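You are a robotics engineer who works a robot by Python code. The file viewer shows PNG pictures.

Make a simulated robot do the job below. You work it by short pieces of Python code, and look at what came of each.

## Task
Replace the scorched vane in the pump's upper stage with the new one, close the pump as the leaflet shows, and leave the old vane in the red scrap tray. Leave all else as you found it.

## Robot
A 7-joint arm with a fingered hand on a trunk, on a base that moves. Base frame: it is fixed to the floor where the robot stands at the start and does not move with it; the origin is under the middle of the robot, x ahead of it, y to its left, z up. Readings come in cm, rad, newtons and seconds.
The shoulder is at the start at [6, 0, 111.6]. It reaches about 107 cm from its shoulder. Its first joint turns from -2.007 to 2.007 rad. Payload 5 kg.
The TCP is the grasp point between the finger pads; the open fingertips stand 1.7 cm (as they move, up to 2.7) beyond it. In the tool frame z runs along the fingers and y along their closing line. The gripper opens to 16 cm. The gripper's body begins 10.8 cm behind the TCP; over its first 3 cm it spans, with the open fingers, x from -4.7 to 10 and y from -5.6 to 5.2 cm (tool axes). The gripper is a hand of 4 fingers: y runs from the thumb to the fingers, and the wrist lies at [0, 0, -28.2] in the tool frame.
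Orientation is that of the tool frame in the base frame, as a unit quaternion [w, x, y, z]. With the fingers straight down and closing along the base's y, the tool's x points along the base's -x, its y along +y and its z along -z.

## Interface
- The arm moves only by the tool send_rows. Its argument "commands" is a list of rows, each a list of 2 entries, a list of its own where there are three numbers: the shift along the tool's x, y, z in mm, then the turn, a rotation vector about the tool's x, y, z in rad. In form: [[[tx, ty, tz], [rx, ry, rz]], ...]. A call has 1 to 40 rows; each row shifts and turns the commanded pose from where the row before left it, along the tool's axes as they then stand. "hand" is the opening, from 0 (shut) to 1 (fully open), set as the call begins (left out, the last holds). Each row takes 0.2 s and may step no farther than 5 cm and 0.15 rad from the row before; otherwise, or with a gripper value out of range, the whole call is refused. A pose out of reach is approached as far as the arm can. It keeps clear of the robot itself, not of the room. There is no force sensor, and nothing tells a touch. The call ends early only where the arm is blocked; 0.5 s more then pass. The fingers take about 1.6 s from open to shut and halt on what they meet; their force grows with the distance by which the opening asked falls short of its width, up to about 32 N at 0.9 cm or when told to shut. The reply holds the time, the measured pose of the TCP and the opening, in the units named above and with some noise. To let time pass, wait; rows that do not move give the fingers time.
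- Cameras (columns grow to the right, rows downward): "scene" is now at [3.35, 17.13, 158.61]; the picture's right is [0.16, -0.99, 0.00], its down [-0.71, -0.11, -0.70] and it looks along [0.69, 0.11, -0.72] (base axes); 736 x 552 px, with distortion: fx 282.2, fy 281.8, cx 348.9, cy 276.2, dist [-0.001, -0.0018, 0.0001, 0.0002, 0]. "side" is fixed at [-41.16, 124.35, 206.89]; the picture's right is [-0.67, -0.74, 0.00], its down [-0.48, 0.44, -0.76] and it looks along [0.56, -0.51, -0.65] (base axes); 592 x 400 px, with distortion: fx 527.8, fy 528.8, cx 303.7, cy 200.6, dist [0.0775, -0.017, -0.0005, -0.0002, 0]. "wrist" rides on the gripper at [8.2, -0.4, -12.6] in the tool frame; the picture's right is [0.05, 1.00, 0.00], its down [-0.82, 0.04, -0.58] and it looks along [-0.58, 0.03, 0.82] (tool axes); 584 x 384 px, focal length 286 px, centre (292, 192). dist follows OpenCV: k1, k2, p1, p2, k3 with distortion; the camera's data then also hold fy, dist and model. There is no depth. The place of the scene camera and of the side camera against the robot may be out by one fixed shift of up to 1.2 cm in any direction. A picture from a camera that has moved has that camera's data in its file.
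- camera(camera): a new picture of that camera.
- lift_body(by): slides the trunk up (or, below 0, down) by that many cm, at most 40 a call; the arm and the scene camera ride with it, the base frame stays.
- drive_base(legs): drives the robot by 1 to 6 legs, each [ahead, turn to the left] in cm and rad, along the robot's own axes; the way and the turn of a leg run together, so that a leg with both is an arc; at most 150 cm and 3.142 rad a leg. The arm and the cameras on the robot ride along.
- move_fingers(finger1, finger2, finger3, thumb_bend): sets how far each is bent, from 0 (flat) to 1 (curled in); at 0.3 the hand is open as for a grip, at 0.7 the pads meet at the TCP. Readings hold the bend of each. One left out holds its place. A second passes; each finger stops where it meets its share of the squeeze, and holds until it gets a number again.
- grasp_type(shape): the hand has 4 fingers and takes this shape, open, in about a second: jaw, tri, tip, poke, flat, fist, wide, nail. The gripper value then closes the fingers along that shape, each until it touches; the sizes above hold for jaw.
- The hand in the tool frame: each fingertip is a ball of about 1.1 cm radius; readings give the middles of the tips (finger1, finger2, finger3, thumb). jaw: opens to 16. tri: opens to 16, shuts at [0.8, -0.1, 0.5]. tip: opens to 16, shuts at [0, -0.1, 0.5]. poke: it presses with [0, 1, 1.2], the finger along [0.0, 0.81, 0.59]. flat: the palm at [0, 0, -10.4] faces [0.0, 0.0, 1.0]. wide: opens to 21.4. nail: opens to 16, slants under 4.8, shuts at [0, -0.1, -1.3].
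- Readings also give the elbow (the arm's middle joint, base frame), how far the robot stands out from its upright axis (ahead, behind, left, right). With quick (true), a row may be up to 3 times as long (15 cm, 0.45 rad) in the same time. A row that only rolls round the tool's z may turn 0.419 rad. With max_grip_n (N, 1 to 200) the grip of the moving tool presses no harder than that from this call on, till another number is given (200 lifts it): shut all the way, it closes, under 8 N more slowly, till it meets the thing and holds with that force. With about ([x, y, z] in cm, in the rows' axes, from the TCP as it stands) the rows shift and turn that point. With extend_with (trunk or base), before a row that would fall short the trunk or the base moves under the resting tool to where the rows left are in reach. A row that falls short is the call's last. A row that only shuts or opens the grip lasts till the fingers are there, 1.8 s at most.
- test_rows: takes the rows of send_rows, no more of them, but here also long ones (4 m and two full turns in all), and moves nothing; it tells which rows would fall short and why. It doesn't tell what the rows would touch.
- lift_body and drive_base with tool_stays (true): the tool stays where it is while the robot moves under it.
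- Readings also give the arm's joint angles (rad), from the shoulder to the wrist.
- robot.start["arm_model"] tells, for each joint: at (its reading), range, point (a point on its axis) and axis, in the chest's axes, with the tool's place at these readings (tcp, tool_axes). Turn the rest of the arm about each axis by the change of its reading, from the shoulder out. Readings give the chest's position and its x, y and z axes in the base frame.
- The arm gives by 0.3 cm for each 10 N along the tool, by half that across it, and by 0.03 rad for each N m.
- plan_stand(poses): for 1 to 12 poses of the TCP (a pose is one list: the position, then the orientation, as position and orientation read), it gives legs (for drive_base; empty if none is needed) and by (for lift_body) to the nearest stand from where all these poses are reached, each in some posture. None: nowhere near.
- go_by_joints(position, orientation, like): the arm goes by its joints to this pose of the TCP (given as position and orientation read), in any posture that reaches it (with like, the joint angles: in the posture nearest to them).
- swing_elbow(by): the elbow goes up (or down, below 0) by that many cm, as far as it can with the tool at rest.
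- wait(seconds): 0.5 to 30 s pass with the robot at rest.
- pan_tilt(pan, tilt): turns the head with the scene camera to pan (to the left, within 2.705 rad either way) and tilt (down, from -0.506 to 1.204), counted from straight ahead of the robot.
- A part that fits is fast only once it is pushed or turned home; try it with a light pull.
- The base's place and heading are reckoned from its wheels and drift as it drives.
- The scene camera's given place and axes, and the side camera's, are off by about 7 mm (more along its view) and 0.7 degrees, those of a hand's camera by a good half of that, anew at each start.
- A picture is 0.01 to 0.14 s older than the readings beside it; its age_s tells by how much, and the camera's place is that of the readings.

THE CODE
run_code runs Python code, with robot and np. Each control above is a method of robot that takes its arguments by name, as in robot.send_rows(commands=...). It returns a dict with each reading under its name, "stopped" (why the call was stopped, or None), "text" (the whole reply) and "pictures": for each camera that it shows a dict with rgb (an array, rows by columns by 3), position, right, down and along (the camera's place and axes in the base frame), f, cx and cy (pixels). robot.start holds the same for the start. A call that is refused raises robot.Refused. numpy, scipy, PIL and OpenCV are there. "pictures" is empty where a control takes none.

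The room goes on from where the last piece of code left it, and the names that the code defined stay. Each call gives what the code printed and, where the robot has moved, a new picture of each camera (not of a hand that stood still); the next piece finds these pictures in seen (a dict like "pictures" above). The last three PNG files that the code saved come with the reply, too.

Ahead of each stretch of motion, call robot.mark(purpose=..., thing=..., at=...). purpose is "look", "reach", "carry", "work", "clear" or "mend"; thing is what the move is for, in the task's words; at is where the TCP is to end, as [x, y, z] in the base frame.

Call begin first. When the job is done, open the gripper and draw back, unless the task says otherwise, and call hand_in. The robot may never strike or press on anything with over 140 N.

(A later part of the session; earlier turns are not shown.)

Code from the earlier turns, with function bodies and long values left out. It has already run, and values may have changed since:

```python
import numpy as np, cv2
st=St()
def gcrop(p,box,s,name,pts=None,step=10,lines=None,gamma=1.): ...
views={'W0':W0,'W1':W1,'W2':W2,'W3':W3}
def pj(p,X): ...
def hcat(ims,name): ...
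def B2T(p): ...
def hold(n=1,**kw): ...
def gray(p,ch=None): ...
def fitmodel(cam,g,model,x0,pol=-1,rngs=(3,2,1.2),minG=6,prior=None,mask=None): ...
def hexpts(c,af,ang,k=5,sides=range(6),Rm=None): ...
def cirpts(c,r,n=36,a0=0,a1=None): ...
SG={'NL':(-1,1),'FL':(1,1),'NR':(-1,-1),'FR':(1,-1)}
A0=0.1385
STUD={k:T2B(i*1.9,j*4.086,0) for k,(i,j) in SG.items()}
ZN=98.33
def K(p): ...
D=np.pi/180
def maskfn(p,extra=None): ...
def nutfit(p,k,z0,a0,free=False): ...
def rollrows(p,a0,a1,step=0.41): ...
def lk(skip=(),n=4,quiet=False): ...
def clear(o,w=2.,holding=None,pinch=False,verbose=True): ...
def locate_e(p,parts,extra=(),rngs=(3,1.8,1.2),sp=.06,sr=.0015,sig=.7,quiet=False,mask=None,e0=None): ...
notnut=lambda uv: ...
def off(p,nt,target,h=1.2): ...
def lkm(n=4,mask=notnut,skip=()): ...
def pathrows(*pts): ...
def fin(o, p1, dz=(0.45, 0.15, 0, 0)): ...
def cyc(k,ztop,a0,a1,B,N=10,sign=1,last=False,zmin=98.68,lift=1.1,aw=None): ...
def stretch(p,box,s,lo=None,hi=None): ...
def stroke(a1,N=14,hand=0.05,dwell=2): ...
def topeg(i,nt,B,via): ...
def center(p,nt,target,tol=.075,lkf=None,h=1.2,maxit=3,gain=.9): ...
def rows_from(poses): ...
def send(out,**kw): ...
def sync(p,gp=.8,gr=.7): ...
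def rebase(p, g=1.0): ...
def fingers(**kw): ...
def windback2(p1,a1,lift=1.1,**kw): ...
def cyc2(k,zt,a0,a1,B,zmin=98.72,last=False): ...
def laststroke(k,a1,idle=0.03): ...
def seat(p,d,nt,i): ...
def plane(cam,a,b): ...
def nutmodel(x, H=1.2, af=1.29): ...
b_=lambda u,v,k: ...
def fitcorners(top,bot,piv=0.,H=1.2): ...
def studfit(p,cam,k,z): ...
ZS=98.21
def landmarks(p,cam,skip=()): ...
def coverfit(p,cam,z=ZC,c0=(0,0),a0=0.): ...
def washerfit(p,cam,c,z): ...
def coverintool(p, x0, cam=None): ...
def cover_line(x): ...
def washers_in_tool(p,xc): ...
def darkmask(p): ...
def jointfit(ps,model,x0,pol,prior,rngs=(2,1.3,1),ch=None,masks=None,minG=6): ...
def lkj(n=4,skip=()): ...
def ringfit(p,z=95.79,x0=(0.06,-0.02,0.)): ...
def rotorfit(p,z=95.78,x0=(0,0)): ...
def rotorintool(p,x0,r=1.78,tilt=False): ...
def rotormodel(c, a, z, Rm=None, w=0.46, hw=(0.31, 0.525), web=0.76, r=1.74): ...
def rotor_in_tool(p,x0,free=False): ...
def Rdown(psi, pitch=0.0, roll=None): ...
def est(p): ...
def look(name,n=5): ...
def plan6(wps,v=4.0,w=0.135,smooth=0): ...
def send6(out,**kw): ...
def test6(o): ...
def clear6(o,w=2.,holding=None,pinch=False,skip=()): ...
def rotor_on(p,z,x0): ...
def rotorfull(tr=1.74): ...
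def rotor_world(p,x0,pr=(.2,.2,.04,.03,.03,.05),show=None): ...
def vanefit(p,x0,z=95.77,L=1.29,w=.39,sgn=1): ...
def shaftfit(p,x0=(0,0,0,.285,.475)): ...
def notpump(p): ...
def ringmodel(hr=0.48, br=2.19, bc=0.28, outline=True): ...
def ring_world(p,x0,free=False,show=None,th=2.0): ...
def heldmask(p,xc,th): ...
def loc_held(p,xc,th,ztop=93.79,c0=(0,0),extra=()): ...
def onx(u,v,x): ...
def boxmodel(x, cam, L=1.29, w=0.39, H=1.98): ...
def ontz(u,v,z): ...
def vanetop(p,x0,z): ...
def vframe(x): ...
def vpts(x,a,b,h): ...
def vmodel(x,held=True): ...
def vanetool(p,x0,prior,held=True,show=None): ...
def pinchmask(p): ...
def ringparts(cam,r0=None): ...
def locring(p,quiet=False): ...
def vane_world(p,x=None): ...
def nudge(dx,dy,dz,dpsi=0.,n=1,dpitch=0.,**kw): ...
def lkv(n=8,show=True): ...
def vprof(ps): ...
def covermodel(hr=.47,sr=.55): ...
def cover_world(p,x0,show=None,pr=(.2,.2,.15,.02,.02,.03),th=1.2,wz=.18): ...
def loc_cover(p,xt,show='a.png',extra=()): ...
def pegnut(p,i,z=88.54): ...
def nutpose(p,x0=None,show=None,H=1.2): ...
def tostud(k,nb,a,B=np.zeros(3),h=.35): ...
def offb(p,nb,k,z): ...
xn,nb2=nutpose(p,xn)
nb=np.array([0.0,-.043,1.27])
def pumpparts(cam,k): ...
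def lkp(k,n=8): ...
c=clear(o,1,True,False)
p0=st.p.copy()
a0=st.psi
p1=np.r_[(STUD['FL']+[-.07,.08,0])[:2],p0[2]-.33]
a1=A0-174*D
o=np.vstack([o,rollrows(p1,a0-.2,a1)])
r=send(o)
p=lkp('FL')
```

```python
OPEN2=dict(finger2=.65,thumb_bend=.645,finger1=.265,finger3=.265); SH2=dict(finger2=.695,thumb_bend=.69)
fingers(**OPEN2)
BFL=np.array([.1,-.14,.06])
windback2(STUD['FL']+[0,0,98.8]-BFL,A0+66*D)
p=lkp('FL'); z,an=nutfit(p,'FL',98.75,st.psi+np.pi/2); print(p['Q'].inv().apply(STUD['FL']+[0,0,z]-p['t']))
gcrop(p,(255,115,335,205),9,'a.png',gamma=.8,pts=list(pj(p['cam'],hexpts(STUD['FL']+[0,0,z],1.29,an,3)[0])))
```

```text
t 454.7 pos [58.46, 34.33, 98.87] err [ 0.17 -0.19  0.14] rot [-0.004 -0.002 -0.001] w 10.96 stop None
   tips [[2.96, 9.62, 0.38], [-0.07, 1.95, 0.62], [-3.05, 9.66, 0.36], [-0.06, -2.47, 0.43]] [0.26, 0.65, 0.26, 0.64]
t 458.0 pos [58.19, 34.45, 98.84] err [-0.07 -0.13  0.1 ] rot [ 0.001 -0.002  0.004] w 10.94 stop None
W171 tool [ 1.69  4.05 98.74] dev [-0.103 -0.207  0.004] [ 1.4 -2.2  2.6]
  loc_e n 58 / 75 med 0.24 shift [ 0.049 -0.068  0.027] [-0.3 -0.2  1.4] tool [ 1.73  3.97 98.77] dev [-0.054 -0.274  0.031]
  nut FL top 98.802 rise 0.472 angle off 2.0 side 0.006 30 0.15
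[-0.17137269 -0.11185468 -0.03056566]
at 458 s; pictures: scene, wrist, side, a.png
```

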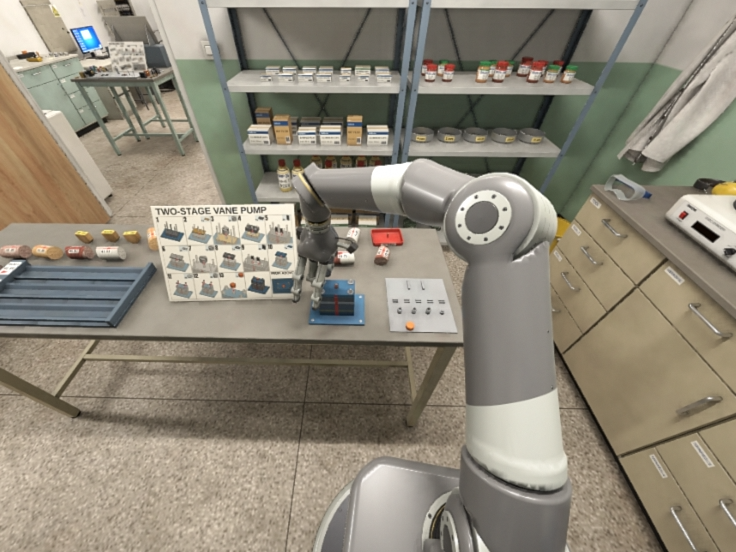

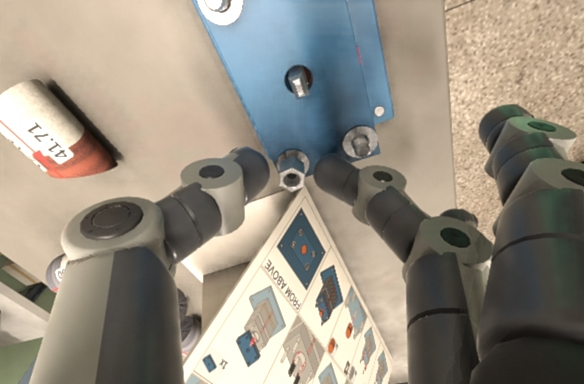

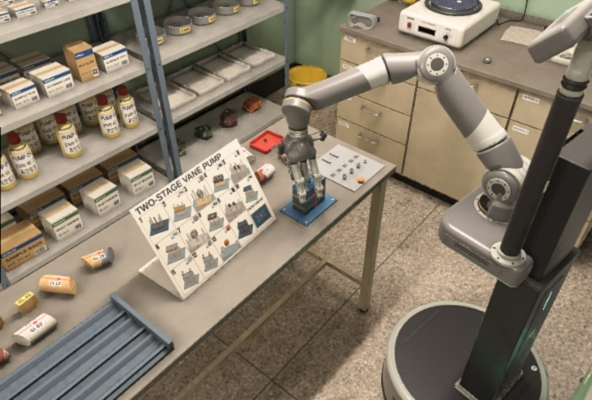

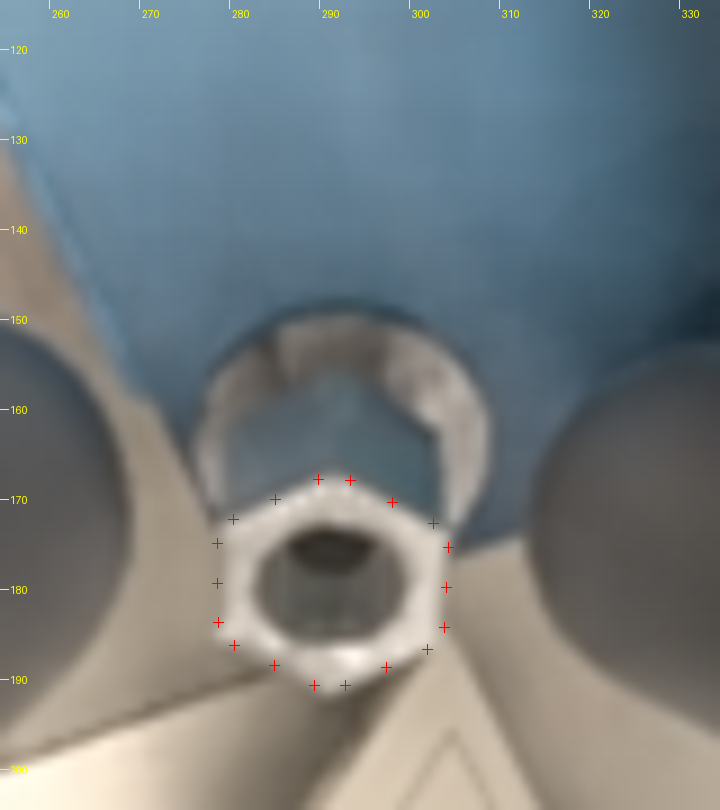

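```python
def shut2(**k):
    r=robot.move_fingers(**k); st.last=r; st.log.append((st.p.copy(),st.psi,st.pitch,{k_:v for k_,v in r.items() if k_!='pictures'})); ft=np.array(r['fingertips'])
    print('  shut t',r['t'],'dev',(np.array(r['position'])-st.p).round(2),'f2',ft[1,1],'th',ft[3,1],r['bend']); return r
def ftp(r): ft=np.array(r['fingertips']); print('   f2',ft[1],'th',ft[3],r['bend'])
def meas(k,z0,show='a.png',a=None):
    p=lkp(k); z,an=nutfit(p,k,z0,(st.psi+np.pi/2) if a is None else a); print('  in tool',p['Q'].inv().apply(STUD[k]+[0,0,z]-p['t']).round(2))
    p['im']=gcrop(p,(262,140,322,200),8,show,gamma=.7,pts=list(pj(p['cam'],hexpts(STUD[k]+[0,0,z],1.29,an,2)[0]))); return p,z,an
nudge(.1,.07,0)
shut2(**SH2)
r=send(rollrows(st.p,st.psi,A0-174*D)); ftp(r)
p1,z,an=meas('FL',98.7,None)
shut2(**OPEN2)
BFL=np.array([.0,-.17,.04])
windback2(STUD['FL']+[0,0,98.76]-BFL,A0+66*D)
p2,z,an=meas('FL',98.7,None); hcat([p1['im'],p2['im']],'a.png')
```

```text
t 458.5 pos [58.46, 34.41, 98.83] err [ 0.11 -0.26  0.09] rot [ 0.004 -0.002  0.004] w 10.94 stop None
  shut t 459.8 dev [ 0.12 -0.44  0.32] f2 1.58 th -1.59 [0.26, 0.67, 0.26, 0.7]
t 462.7 pos [58.53, 34.36, 98.89] err [ 0.18 -0.31  0.15] rot [ 0.     0.    -0.001] w 10.28 stop None
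   f2 [-0.1   1.51  0.72] th [ 0.02 -1.85  0.44] [0.26, 0.68, 0.26, 0.68]
W172 tool [ 1.97  4.01 98.86] dev [ 0.089 -0.293  0.122] [ 1.3  0.4 -0.3]
  loc_e n 44 / 54 med 0.15 shift [ 0.001  0.026 -0.021] [ 0.2 -0.6 -0.8] tool [ 1.97  4.03 98.84] dev [ 0.09  -0.267  0.101]
  nut FL top 98.757 rise 0.427 angle off 7.5 side -0.032 19 0.18
  in tool [-0.07 -0.06  0.08]
  shut t 464.0 dev [ 0.22 -0.4   0.23] f2 1.99 th -2.49 [0.26, 0.65, 0.26, 0.64]
t 467.1 pos [58.42, 34.43, 98.65] err [ 0.06 -0.18 -0.07] rot [0.002 0.001 0.007] w 10.95 stop None
W173 tool [ 1.87  4.06 98.68] dev [-0.023 -0.204 -0.045] [1.6 1.8 5.2]
  loc_e n 45 / 71 med 0.16 shift [ 0.134 -0.025  0.035] [-0.2 -0.3  0.8] tool [ 2.    4.01 98.71] dev [ 0.112 -0.229 -0.01 ]
  nut FL top 98.741 rise 0.411 angle off 4.5 side -0.015 28 0.11
  in tool [-0.03  0.12 -0.03]
at 467 s; pictures: scene, wrist, side, a.png
```

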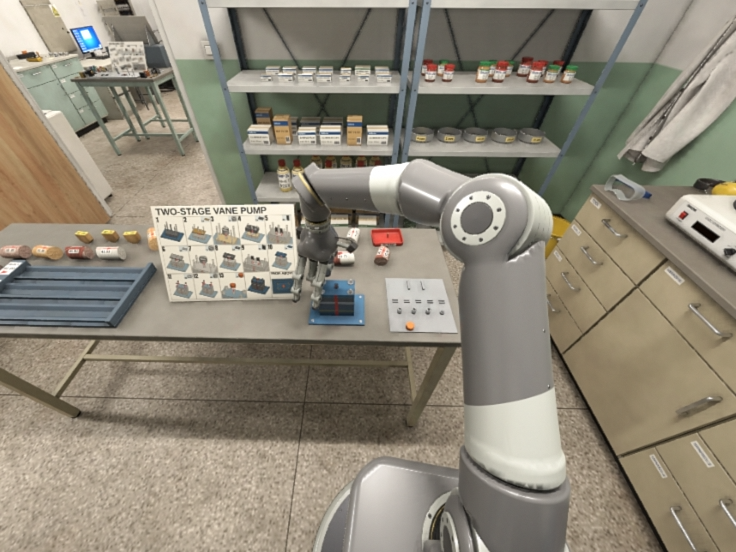

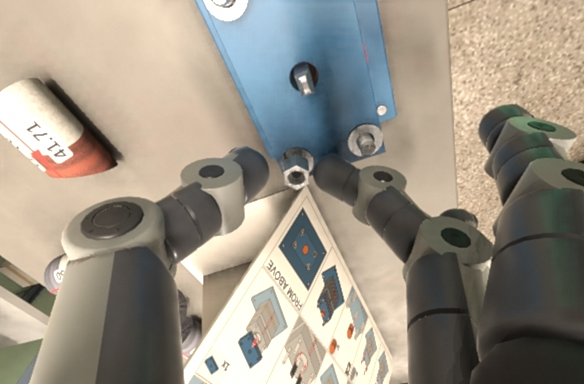

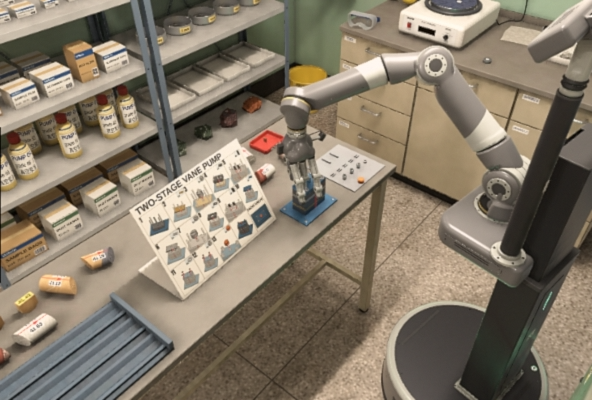

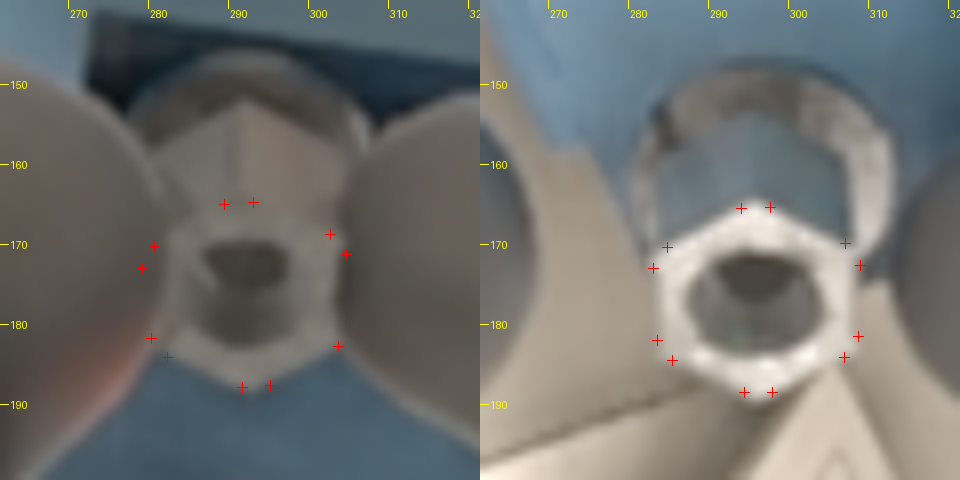

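```python
ims=[]
BFL=np.array([.04,-.17,.02])
for it in range(3):
    shut2(**SH2)
    r=send(rollrows(st.p,st.psi,A0-174*D)); ftp(r)
    shut2(**OPEN2)
    windback2(STUD['FL']+[0,0,98.74]-BFL,A0+66*D)
    p2,z,an=meas('FL',z-.08,None); ims.append(p2['im'])
    if abs((an-st.psi-np.pi/2)/D)>12: break
hcat(ims,'a.png')
```

```text
shut t 468.4 dev [ 0.06 -0.23  0.18] f2 1.7 th -1.59 [0.26, 0.67, 0.26, 0.69]
t 471.2 pos [58.52, 34.45, 98.96] err [ 0.16 -0.16  0.24] rot [ 0.004 -0.001 -0.005] w 10.11 stop None
   f2 [0.05 1.46 0.88] th [ 0.03 -1.56  0.42] [0.26, 0.68, 0.26, 0.68]
  shut t 472.5 dev [ 0.09 -0.08  0.28] f2 1.76 th -2.43 [0.26, 0.65, 0.26, 0.64]
t 475.8 pos [58.32, 34.49, 98.84] err [-0.   -0.12  0.12] rot [-0.001  0.002  0.007] w 10.94 stop None
W174 tool [ 1.83  4.11 98.79] dev [-0.032 -0.16   0.073] [-0.7  0.1  5.4]
  loc_e n 31 / 76 med 0.22 shift [ 0.08  -0.013  0.033] [-0.1 -0.1  0.5] tool [ 1.91  4.08 98.83] dev [ 0.049 -0.174  0.106]
  nut FL top 98.72 rise 0.39 angle off 10.3 side 0.046 26 0.19
  in tool [-0.    0.01  0.11]
  shut t 477.0 dev [ 0.14 -0.14  0.1 ] f2 1.68 th -1.52 [0.26, 0.67, 0.26, 0.69]
t 480.0 pos [58.29, 34.53, 98.79] err [-0.03 -0.08  0.07] rot [-0.004 -0.    -0.001] w 10.05 stop None
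   f2 [0.08 1.59 0.74] th [ 0.02 -1.62  0.38] [0.26, 0.67, 0.26, 0.69]
  shut t 481.0 dev [ 0.12 -0.34  0.12] f2 1.97 th -2.52 [0.26, 0.65, 0.26, 0.63]
t 484.2 pos [58.49, 34.32, 98.78] err [ 0.17 -0.29  0.06] rot [-0.004 -0.005  0.007] w 10.98 stop None
W175 tool [ 1.97  4.   98.77] dev [ 0.124 -0.247  0.052] [-2.9 -3.8  4.8]
  loc_e n 39 / 70 med 0.18 shift [0.086 0.055 0.01 ] [-0.  -0.1  0.5] tool [ 2.06  4.04 98.78] dev [ 0.21  -0.192  0.061]
  nut FL top 98.705 rise 0.375 angle off 7.2 side -0.06 27 0.18
  in tool [0.02 0.17 0.08]
  shut t 485.4 dev [ 0.23 -0.21  0.15] f2 1.68 th -1.44 [0.26, 0.66, 0.26, 0.7]
t 488.2 pos [58.45, 34.47, 98.96] err [ 0.13 -0.14  0.24] rot [ 0.001  0.004 -0.001] w 10.11 stop None
   f2 [-0.04  1.62  0.77] th [ 0.05 -1.57  0.67] [0.26, 0.67, 0.26, 0.7]
  shut t 489.5 dev [ 0.16 -0.23  0.19] f2 1.97 th -2.64 [0.26, 0.65, 0.26, 0.64]
t 492.6 pos [58.46, 34.49, 98.72] err [ 0.14 -0.12  0.  ] rot [-0.001  0.002  0.007] w 10.92 stop None
W176 tool [ 1.91  4.18 98.7 ] dev [ 0.034 -0.072 -0.022] [-1.3  1.2  4.7]
  loc_e n 30 / 75 med 0.16 shift [ 0.044 -0.072  0.026] [-0.2 -0.1  0.4] tool [ 1.94  4.11 98.72] dev [ 0.078 -0.143  0.004]
  nut FL top 98.558 rise 0.228 angle off 3.2 side 0.031 27 0.16
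  in tool [0.04 0.03 0.17]
at 493 s; pictures: scene, wrist, side, a.png
```

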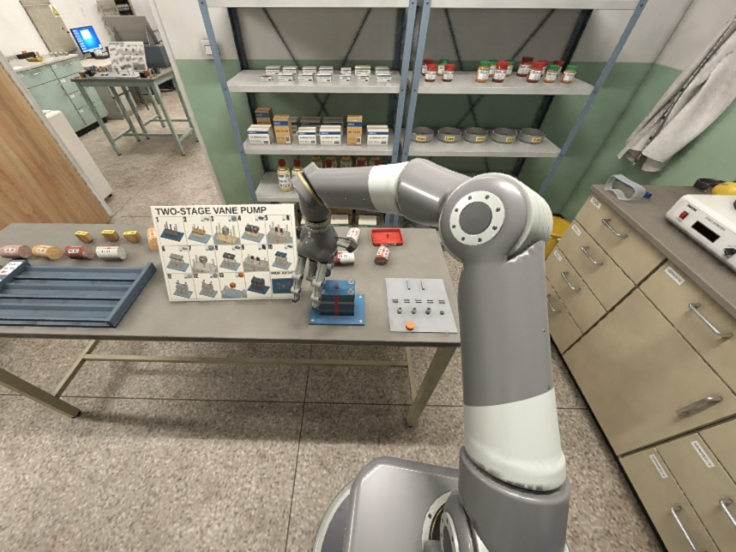

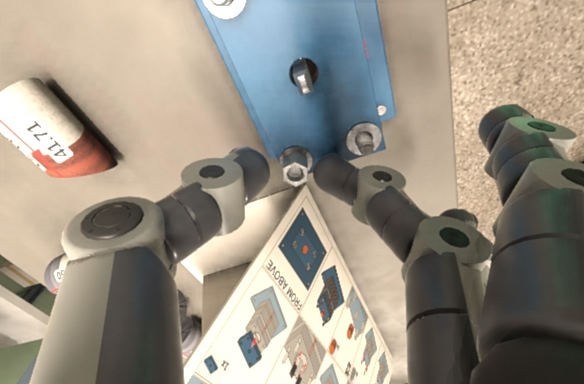

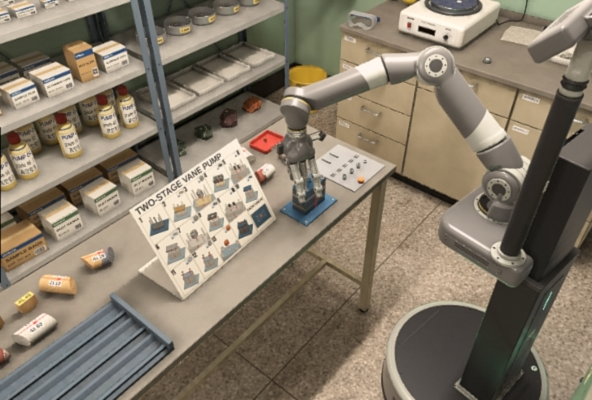

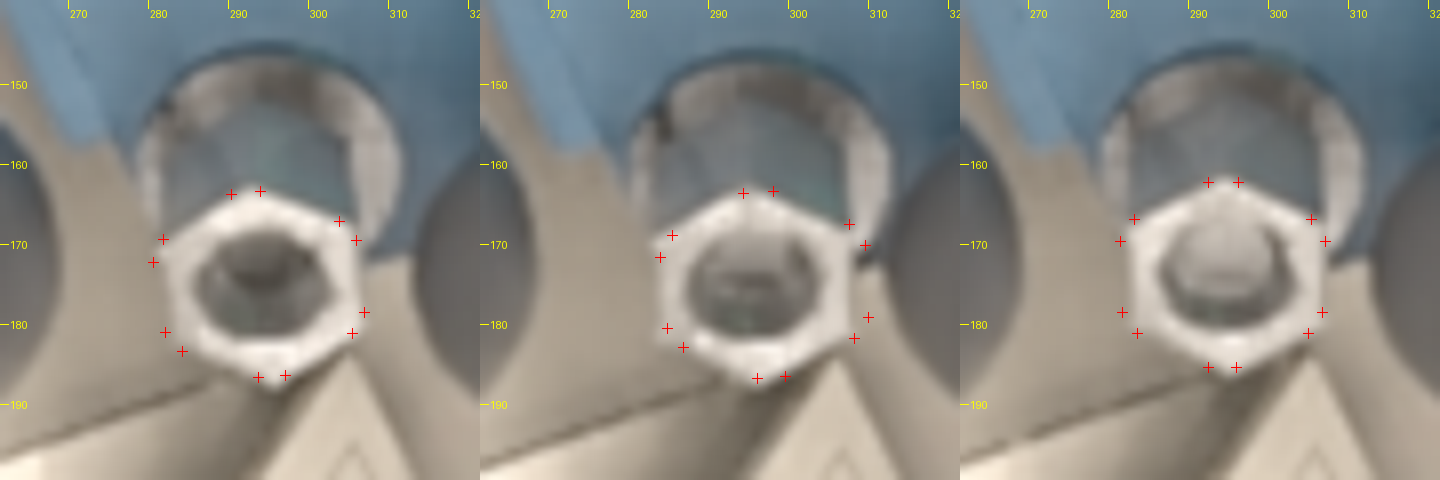

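```python
L=[]
for n,v in views.items():
    if 'cmd' not in v: continue
    t=B2T(v['cmd'][0])
    for k in SG:
        if np.hypot(*(t[:2]-B2T(STUD[k])[:2]))<.5 and t[2]<99.0: L.append((n,k,t[2].round(2)))
print(L)
```

```text
[('W10', 'NR', np.float64(98.75)), ('W11', 'NR', np.float64(98.53)), ('W12', 'NR', np.float64(98.53)), ('W13', 'NR', np.float64(98.53)), ('W14', 'NR', np.float64(98.53)), ('W15', 'NR', np.float64(98.53)), ('W16', 'NR', np.float64(98.55)), ('W17', 'NR', np.float64(98.55)), ('W18', 'NR', np.float64(98.55)), ('W19', 'NR', np.float64(98.55)), ('W20', 'NR', np.float64(98.57)), ('W21', 'NR', np.float64(98.58)), ('W22', 'NR', np.float64(98.68)), ('W23', 'NR', np.float64(98.84)), ('W24', 'NR', np.float64(98.94)), ('W25', 'NR', np.float64(98.94)), ('W33', 'NL', np.float64(98.68)), ('W34', 'NL', np.float64(98.68)), ('W35', 'NL', np.float64(98.55)), ('W36', 'NL', np.float64(98.55)), ('W37', 'NL', np.float64(98.55)), ('W38', 'NL', np.float64(98.6)), ('W39', 'NL', np.float64(98.59)), ('W40', 'NL', np.float64(98.63)), ('W41', 'NL', np.float64(98.74)), ('W42', 'NL', np.float64(98.79)), ('W50', 'FR', np.float64(98.55)), ('W51', 'FR', np.float64(98.55)), ('W52', 'FR', np.float64(98.55)), ('W53', 'FR', np.float64(98.55)), ('W54', 'FR', np.float64(98.55)), ('W55', 'FR', np.float64(98.67)), ('W56', 'FR', np.float64(98.72)), ('W57', 'FR', np.float64(98.74)), ('W58', 'FR', np.float64(98.84)), ('W59', 'FR', np.float64(98.84)), ('W68', 'FL', np.float64(98.6)), ('W69', 'FL', np.float64(98.6)), ('W70', 'FL', np.float64(98.6)), ('W71', 'FL', np.float64(98.6)), ('W72', 'FL', np.float64(98.72)), ('W73', 'FL', np.float64(98.76)), ('W74', 'FL', np.float64(98.76)), ('W75', 'FL', np.float64(98.76)), ('W76', 'FL', np.float64(98.83)), ('W77', 'FL', np.float64(98.83)), ('W170', 'FL',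 np.float64(98.73)), ('W171', 'FL', np.float64(98.74)), ('W172', 'FL', np.float64(98.74)), ('W173', 'FL', np.float64(98.72)), ('W174', 'FL', np.float64(98.72)), ('W175', 'FL', np.float64(98.72)), ('W176', 'FL', np.float64(98.72))]
at 493 s; pictures: none, as the robot has not moved
```

```python
ims=[gcrop(views[n],(272,145,316,195),7,None,gamma=.8,step=5) for n in('W68','W72','W73','W50','W176')]
hcat(ims,'a.png')
for n in('W68','W50','W33','W10','W72','W73','W74','W171','W173','W174','W175','W176'):
    g=gray(views[n]); 
    print(n, np.round(g[160:192,293:296].mean(1)).astype(int).tolist())
```

```text
W68 [78, 80, 84, 99, 115, 110, 103, 96, 79, 70, 76, 74, 69, 68, 73, 75, 79, 80, 73, 59, 52, 58, 144, 222, 179, 138, 135, 153, 158, 156, 155, 155]
W50 [87, 89, 90, 91, 109, 131, 112, 87, 85, 103, 108, 103, 97, 100, 108, 108, 77, 56, 53, 72, 118, 146, 145, 124, 90, 70, 69, 69, 70, 70, 71, 72]
W33 [82, 88, 134, 194, 202, 184, 171, 139, 138, 154, 157, 148, 140, 135, 128, 131, 123, 76, 32, 28, 88, 162, 185, 165, 149, 147, 149, 150, 150, 151, 152, 153]
W10 [94, 133, 158, 154, 141, 121, 112, 127, 126, 126, 127, 120, 118, 119, 113, 107, 79, 61, 65, 101, 160, 169, 167, 158, 130, 99, 109, 130, 142, 147, 148, 147]
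W72 [85, 83, 89, 98, 104, 108, 108, 98, 80, 73, 70, 69, 66, 59, 59, 66, 66, 49, 39, 41, 49, 72, 100, 108, 113, 116, 94, 67, 60, 62, 65, 68]
W73 [82, 90, 103, 111, 111, 109, 95, 75, 64, 58, 51, 43, 40, 45, 48, 44, 41, 39, 42, 53, 82, 104, 108, 108, 98, 74, 57, 56, 59, 61, 62, 64]
W74 [86, 87, 85, 89, 105, 114, 117, 119, 116, 91, 64, 51, 42, 38, 37, 37, 39, 46, 48, 46, 48, 57, 67, 91, 114, 118, 120, 115, 85, 59, 57, 61]
W171 [78, 78, 76, 76, 77, 78, 79, 83, 115, 165, 181, 175, 168, 118, 54, 31, 34, 40, 54, 66, 67, 65, 64, 68, 75, 82, 149, 232, 227, 196, 148, 89]
W173 [88, 90, 92, 93, 93, 120, 182, 223, 214, 200, 169, 98, 47, 40, 39, 40, 43, 55, 67, 66, 64, 68, 75, 82, 121, 188, 204, 192, 156, 112, 78, 69]
W174 [90, 90, 91, 118, 186, 231, 229, 208, 157, 99, 76, 70, 63, 58, 46, 42, 51, 59, 62, 62, 66, 71, 144, 233, 222, 205, 177, 128, 82, 67, 69, 70]
W175 [87, 89, 93, 109, 152, 196, 202, 189, 165, 142, 131, 120, 110, 98, 73, 70, 80, 75, 66, 66, 68, 71, 126, 202, 209, 192, 157, 125, 89, 75, 71, 72]
W176 [89, 93, 134, 190, 189, 179, 174, 164, 165, 164, 159, 152, 142, 123, 106, 113, 114, 83, 66, 67, 80, 142, 211, 213, 201, 168, 112, 75, 71, 69, 66, 68]
at 493 s; pictures: a.png
```

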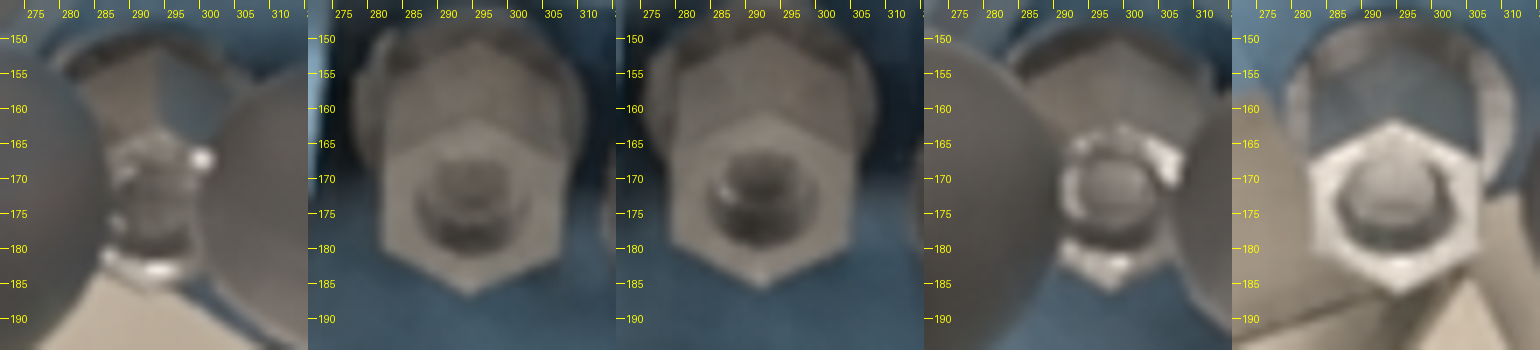

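```python
def lag(k,show='a.png',z0=98.36):
    p=lkp(k); g=gray(p); best=None; mf=maskfn(p)
    for da in(-.35,-.17,0,.17,.35,.52):
        x,i=fitmodel(p['cam'],g,lambda x:hexpts(STUD[k]+[0,0,x[0]]+x[2]*p['cam']['right'],1.29,x[1],6),[z0,st.psi+np.pi/2+da,0],pol=0,rngs=(2,1.3,1.),prior=[.1,1,.1],mask=mf,minG=3)
        sc=i['n']-20*i['rms']
        if best is None or sc>best[0]: best=(sc,x,i)
    _,x,i=best; a=(x[1]-st.psi-np.pi/2+np.pi/9)%(np.pi/3)-np.pi/9
    print('  psi',round((st.psi-A0)/D),'lag',round(a/D,1),'top',x[0].round(2),i['n'],round(i['rms'],2))
    p['im']=gcrop(p,(272,145,316,195),7,show,gamma=.7,step=0); return p,a
nudge(-.03,0,-.12)
r=hold(3,hand=0.0,max_grip_n=26); ftp(r)
shut2(finger1=.265,finger3=.265)
pa,a=lag('FL',None)
r=send(rollrows(st.p,st.psi,A0-64*D)); ftp(r)
pb,a=lag('FL',None); hcat([pa['im'],pb['im']],'a.png')
```

```text
t 493.0 pos [58.37, 34.5, 98.69] err [ 0.07 -0.11  0.09] rot [0.    0.    0.002] w 10.92 stop None
t 494.6 pos [58.41, 34.49, 98.61] err [ 0.11 -0.12  0.01] rot [0.004 0.005 0.004] w 0.85 stop None
   f2 [0.05 1.39 0.64] th [ 0.05 -1.65  0.35] [0.16, 0.69, 0.15, 0.68]
  shut t 495.5 dev [ 0.11 -0.12  0.02] f2 1.39 th -1.65 [0.26, 0.69, 0.23, 0.68]
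W177 tool [ 1.83  4.16 98.6 ] dev [-0.005 -0.102  0.004] [1.1 2.8 3.3]
  loc_e n 25 / 61 med 0.11 shift [-0.07   0.019 -0.028] [ 0.1  0.1 -0.5] tool [ 1.77  4.19 98.58] dev [-0.075 -0.083 -0.024]
  psi 66 lag 6.8 top 98.41 10 0.09
t 497.4 pos [58.4, 34.46, 98.71] err [ 0.1  -0.15  0.11] rot [-0.001 -0.002  0.002] w 10.07 stop None
   f2 [0.05 1.39 0.64] th [ 0.05 -1.65  0.35] [0.26, 0.69, 0.24, 0.68]
W178 tool [ 1.93  4.11 98.63] dev [ 0.096 -0.142  0.028] [-0.4 -1.2  1.2]
  loc_e n 51 / 88 med 0.41 shift [ 0.074 -0.046 -0.038] [-1.8  2.   0.9] tool [ 2.    4.05 98.59] dev [ 0.17  -0.187 -0.01 ]
  psi -64 lag 2.8 top 98.37 11 0.1
at 497 s; pictures: scene, wrist, side, a.png
```

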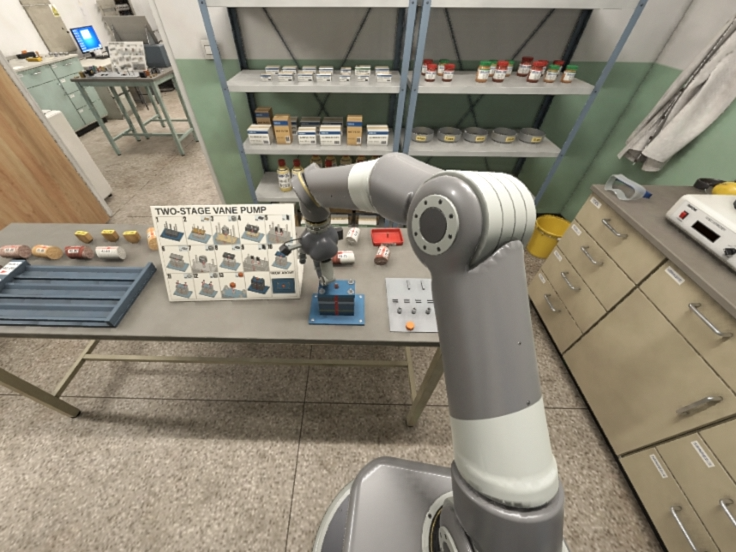

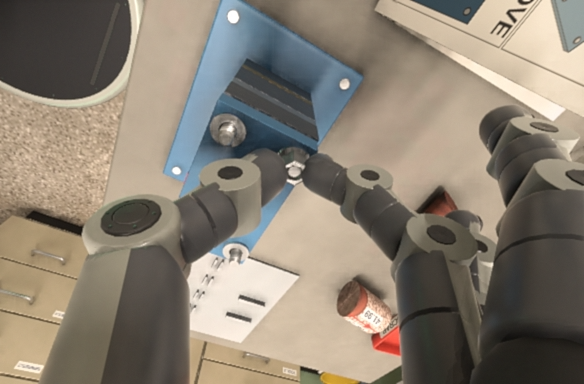

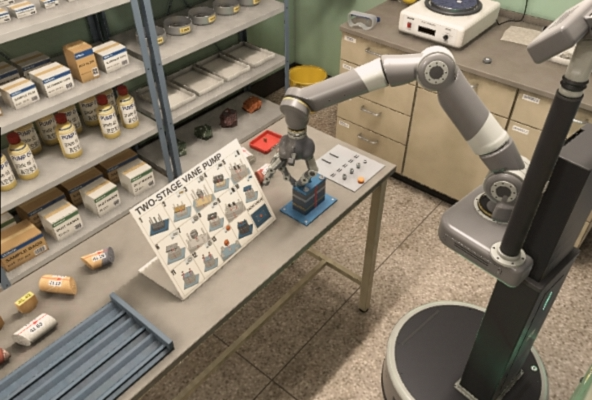

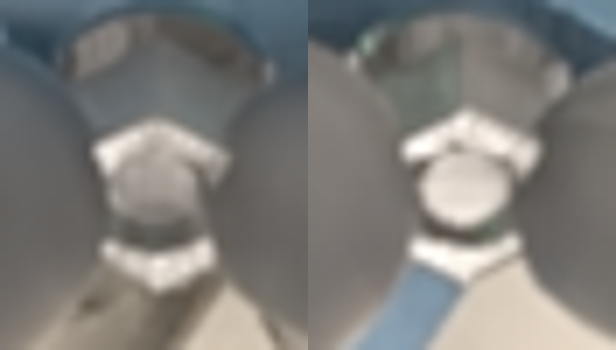

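```python
r=send(rollrows(st.p,st.psi,A0-114*D,step=.25)); ftp(r)
pb,a=lag('FL','a.png')
```

```text
t 498.8 pos [58.4, 34.45, 98.78] err [ 0.1  -0.16  0.18] rot [-0.002 -0.001  0.002] w 9.93 stop None
   f2 [-0.02  1.31  0.56] th [ 0.   -1.42  0.29] [0.26, 0.69, 0.24, 0.68]
W179 tool [ 1.95  4.14 98.65] dev [ 0.108 -0.107  0.05 ] [-1.6 -0.6  1. ]
  loc_e n 70 / 83 med 0.35 shift [ 0.04  -0.118  0.022] [-1.6  1.   0.5] tool [ 1.97  4.02 98.67] dev [ 0.148 -0.226  0.072]
  psi -114 lag 6.0 top 98.32 6 0.06
at 499 s; pictures: scene, wrist, side, a.png
```

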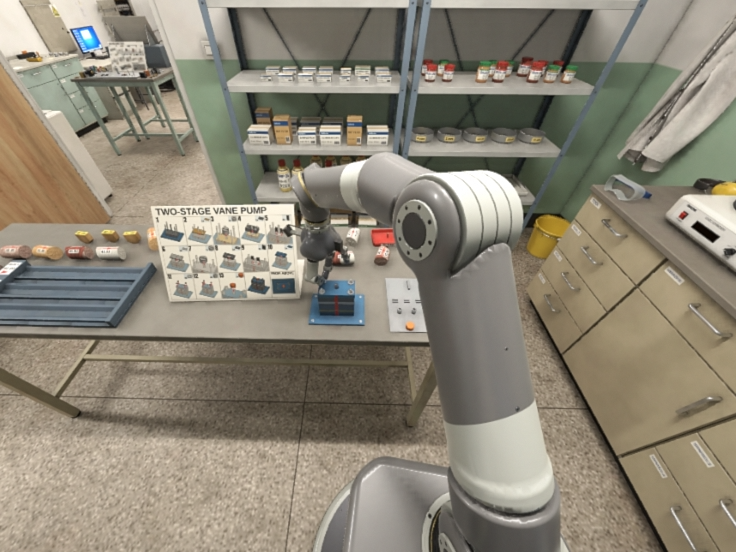

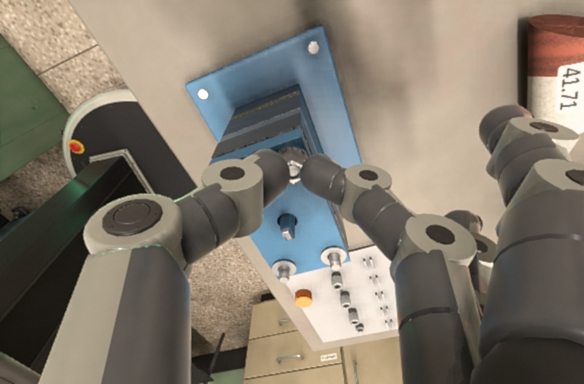

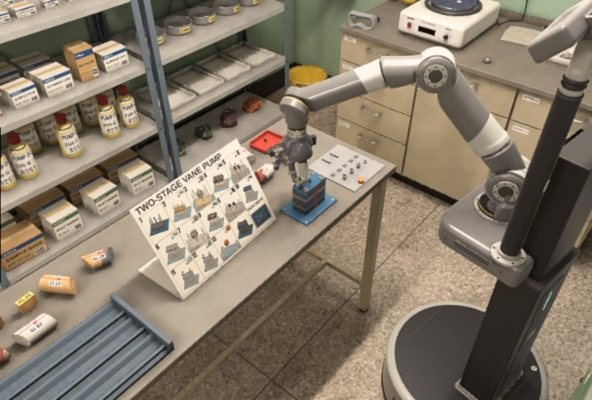

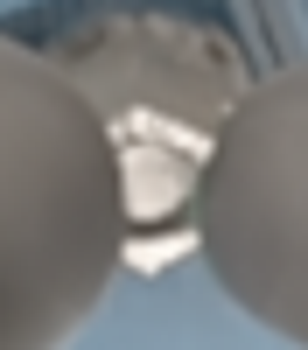

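```python
p0=st.p.copy(); a0=st.psi; dp=np.array([-.07,.08,-.15])
o=np.array([np.r_[p0+dp*s,a0-b*D,0] for s,b in((.7,0),(1,4),(1,11),(1,18),(1,25))])
r=send(o); ftp(r)
pb,a=lag('FL',None); gcrop(pb,(272,145,316,195),14,'a.png',gamma=.9,step=5)
```

```text
t 500.1 pos [58.54, 34.31, 99.34] err [ 0.31 -0.38  0.89] rot [ 0.005 -0.006  0.006] w 9.43 stop None
   f2 [0.   0.77 0.34] th [-0.05 -0.96  0.  ] [0.26, 0.72, 0.25, 0.69]
W180 tool [ 2.02  3.95 99.19] dev [ 0.273 -0.369  0.741] [ 3.6 -6.3  4.6]
  loc_e n 32 / 57 med 0.4 shift [ 0.098 -0.087  0.044] [-0.8 -0.3  0.3] tool [ 2.1   3.85 99.23] dev [ 0.372 -0.456  0.785]
  psi -139 lag 38.3 top 98.36 1 0.0
at 500 s; pictures: scene, wrist, side, a.png
```

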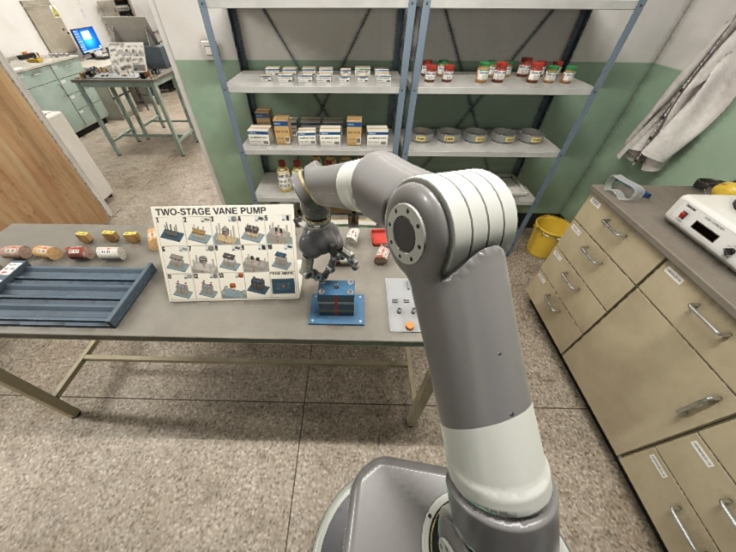

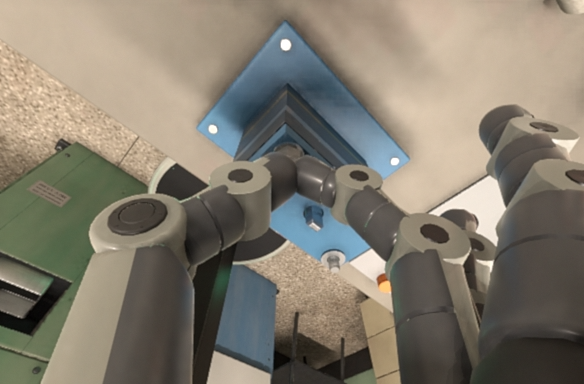

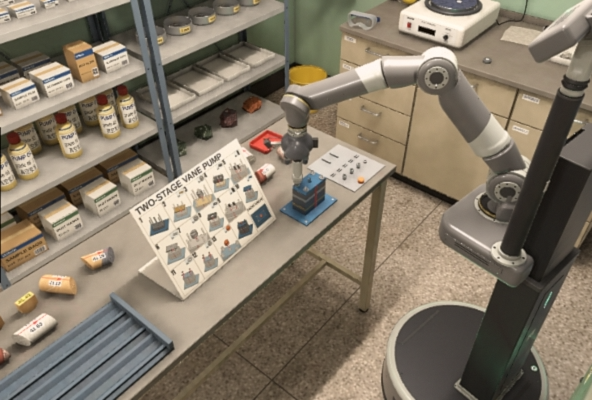

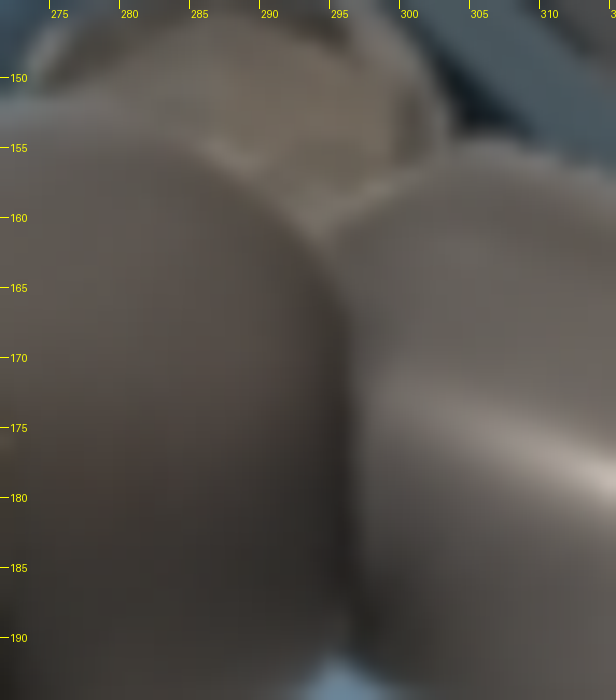

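```python
robot.mark(purpose='work',thing='nut',at=list(STUD['FL']+[0,0,98.6]))
p1=STUD['FL']+[-.06,.08,98.85]; a0=st.psi
o=np.array([np.r_[st.p+[0,0,.5],a0,0],np.r_[p1+[0,0,.2],a0,0],np.r_[p1+[0,0,.1],a0+7*D,0],np.r_[p1,a0+14*D,0],np.r_[p1,a0+19*D,0]])
r=send(o,hand=0.135); ftp(r)
pb,a=lag('FL',None); z,an=nutfit(pb,'FL',98.35,st.psi+np.pi/2); gcrop(pb,(265,140,325,200),12,'a.png',gamma=.8,step=5,pts=list(pj(pb['cam'],hexpts(STUD['FL']+[0,0,z],1.29,an,2)[0])))
```

```text
t 501.4 pos [58.42, 34.43, 99.02] err [ 0.12 -0.09  0.17] rot [ 0.002 -0.003  0.005] w 2.19 stop None
   f2 [-0.05  2.09  0.64] th [-0.08 -2.41  0.44] [0.01, 0.65, 0.01, 0.64]
W181 tool [ 1.9   4.03 98.97] dev [ 0.068 -0.136  0.123] [ 2.  -2.7  3.6]
  loc_e n 80 / 96 med 0.37 shift [ 0.034 -0.036  0.034] [-0.6  0.9  0.4] tool [ 1.93  3.99 99.01] dev [ 0.102 -0.172  0.157]
  psi -120 lag -11.3 top 98.32 31 0.15
  nut FL top 98.306 rise -0.024 angle off -12.3 side -0.006 26 0.2
at 501 s; pictures: scene, wrist, side, a.png
```

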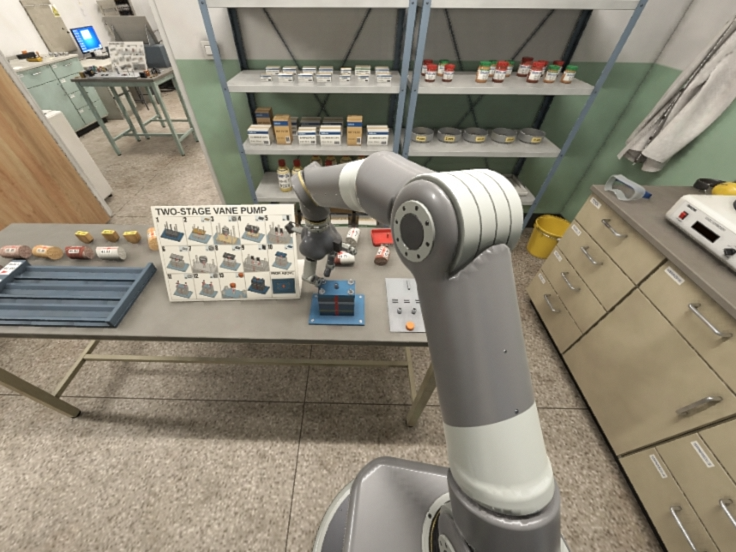

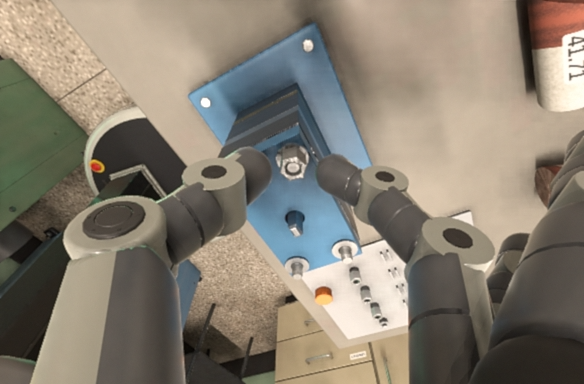

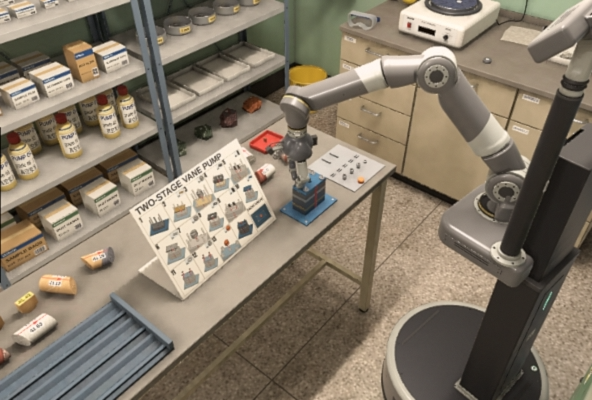

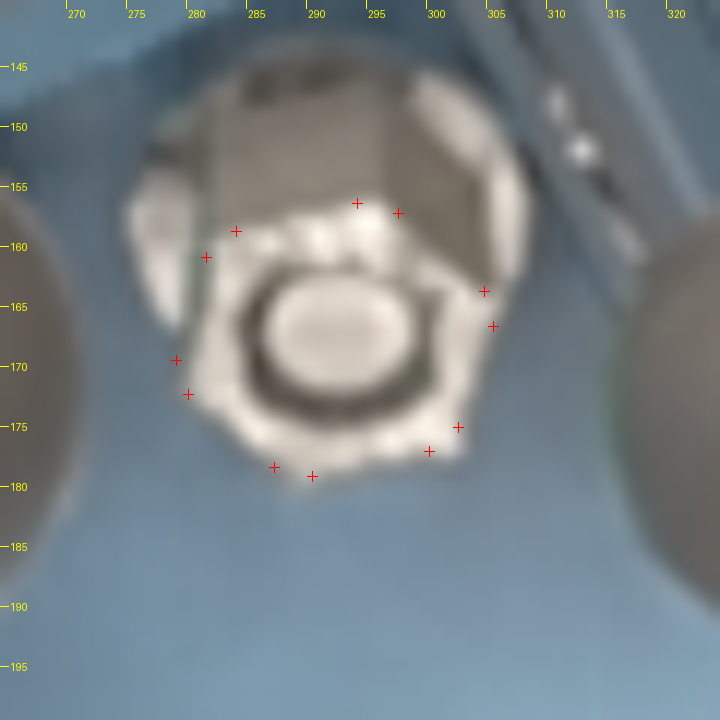

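```python
p0=st.p.copy(); p1=STUD['FL']+[-.08,.14,98.42]; a0=st.psi; a1=A0-131*D
send(np.array([np.r_[p0*.5+p1*.5,a0*.4+a1*.6,0],np.r_[p1,a1,0]]))
pa,a=lag('FL',None); print(pa['Q'].inv().apply(STUD['FL']+[0,0,ZN]-pa['t']).round(2))
r=hold(3,hand=0.03,max_grip_n=26); ftp(r)
pb,a=lag('FL',None)
r=send(np.array([np.r_[st.p,a1-b*D,0] for b in(4,11,18,25,32,38)])); ftp(r)
pc,a=lag('FL',None); hcat([pa['im'],pb['im'],pc['im']],'a.png')
```

```text
t 502.2 pos [58.39, 34.37, 98.75] err [ 0.11 -0.21  0.33] rot [ 0.004 -0.003 -0.002] w 2.19 stop None
W182 tool [ 1.89  4.04 98.66] dev [ 0.075 -0.188  0.238] [ 2.2 -1.5 -1.2]
  loc_e n 67 / 84 med 0.34 shift [ 0.084 -0.05  -0.058] [-1.1  0.7  0.4] tool [ 1.96  3.98 98.6 ] dev [ 0.158 -0.238  0.18 ]
  psi -131 lag -1.3 top 98.28 27 0.17
[ 0.04 -0.12  0.27]
t 503.9 pos [58.45, 34.3, 99.29] err [ 0.17 -0.28  0.87] rot [ 0.005 -0.004  0.003] w 0.55 stop None
   f2 [-0.02  0.8   0.34] th [ 0.01 -0.81  0.  ] [0.2, 0.71, 0.19, 0.72]
W183 tool [ 1.93  3.96 99.21] dev [ 0.124 -0.259  0.793] [ 4.4 -3.5  1.2]
  loc_e n 43 / 57 med 0.4 shift [ 0.088 -0.     0.055] [-0.   0.2  0.1] tool [ 2.01  3.95 99.27] dev [ 0.212 -0.259  0.847]
  psi -131 lag 39.9 top 98.36 0 0.0
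t 505.6 pos [58.36, 34.24, 99.51] err [ 0.08 -0.34  1.09] rot [ 0.007 -0.005  0.001] w 0.62 stop None
   f2 [-0.03  0.89  0.44] th [ 0.03 -0.89 -0.03] [0.26, 0.71, 0.27, 0.72]
W184 tool [ 1.81  3.95 99.28] dev [ 0.014 -0.282  0.861] [ 5.3 -3.9  0.7]
  loc_e n 26 / 39 med 0.29 shift [ 0.037  0.001 -0.027] [-0.   0.9  0.3] tool [ 1.85  3.95 99.25] dev [ 0.051 -0.282  0.835]
  psi -169 lag 1.5 top 98.36 1 0.0
at 506 s; pictures: scene, wrist, side, a.png
```

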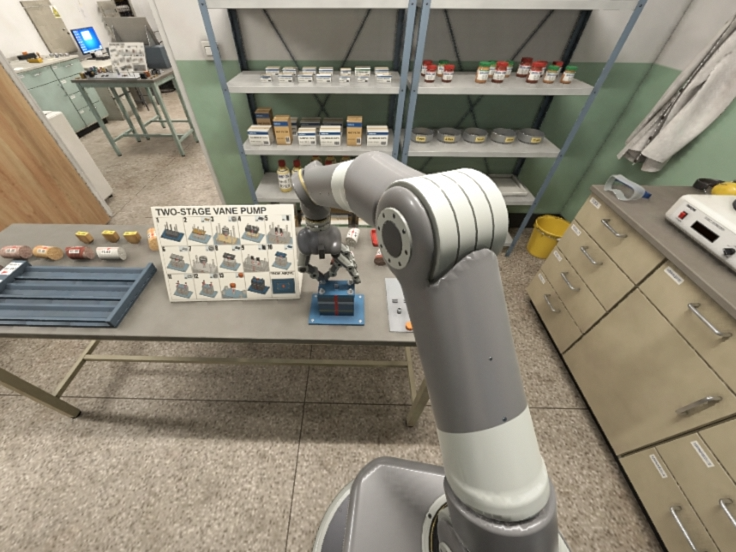

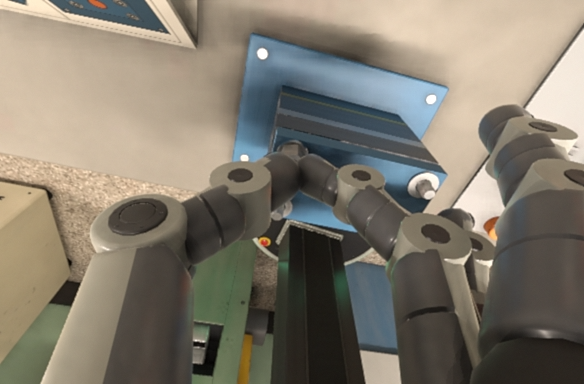

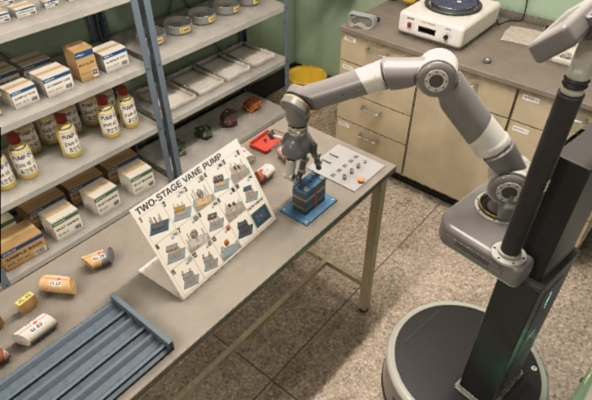

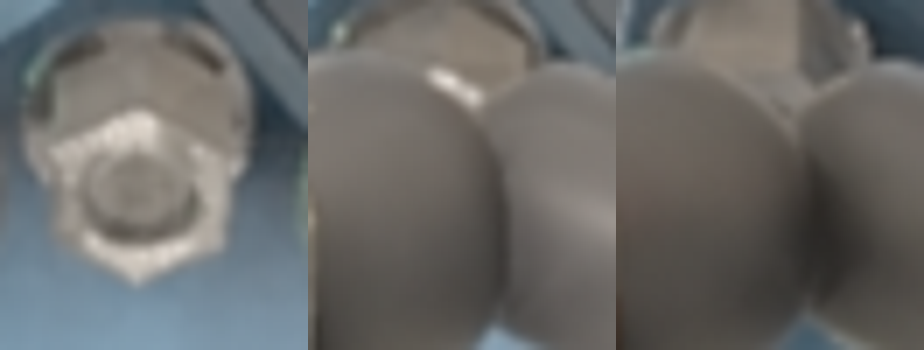

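```python
robot.mark(purpose='mend',thing='nut',at=list(STUD['FL']+[0,0,98.4]))
p1=STUD['FL']+[-.12,.2,0]; a0=st.psi; a1=A0-131*D
o=[np.r_[st.p+[0,0,.6],a0,0]]+[np.r_[p1+[0,0,99.2],a0+(a1-a0)*s,0] for s in(.1,.3,.5,.7,.9)]+[np.r_[p1+[0,0,z],a1,0] for z in(98.9,98.6)]
r=send(np.array(o),hand=0.115,max_grip_n=18); ftp(r)
pa,a=lag('FL',None); print(pa['Q'].inv().apply(STUD['FL']+[0,0,ZN]-pa['t']).round(2)); gcrop(pa,(255,135,335,205),10,'a.png',gamma=.8,step=5)
```

```text
t 507.6 pos [58.34, 34.42, 98.73] err [ 0.1  -0.22  0.13] rot [-0.004 -0.005  0.008] w 1.86 stop None
   f2 [-0.04  2.07  0.6 ] th [-0.07 -2.16  0.39] [0.02, 0.65, 0.02, 0.66]
W185 tool [ 1.83  4.08 98.69] dev [ 0.047 -0.212  0.091] [-3.4 -3.7  5.8]
  loc_e n 62 / 82 med 0.41 shift [ 0.074 -0.033 -0.044] [-0.8  0.4  0.4] tool [ 1.89  4.04 98.65] dev [ 0.121 -0.245  0.048]
  psi -131 lag -1.3 top 98.27 30 0.14
[ 0.04 -0.03  0.32]
at 508 s; pictures: scene, wrist, side, a.png
```

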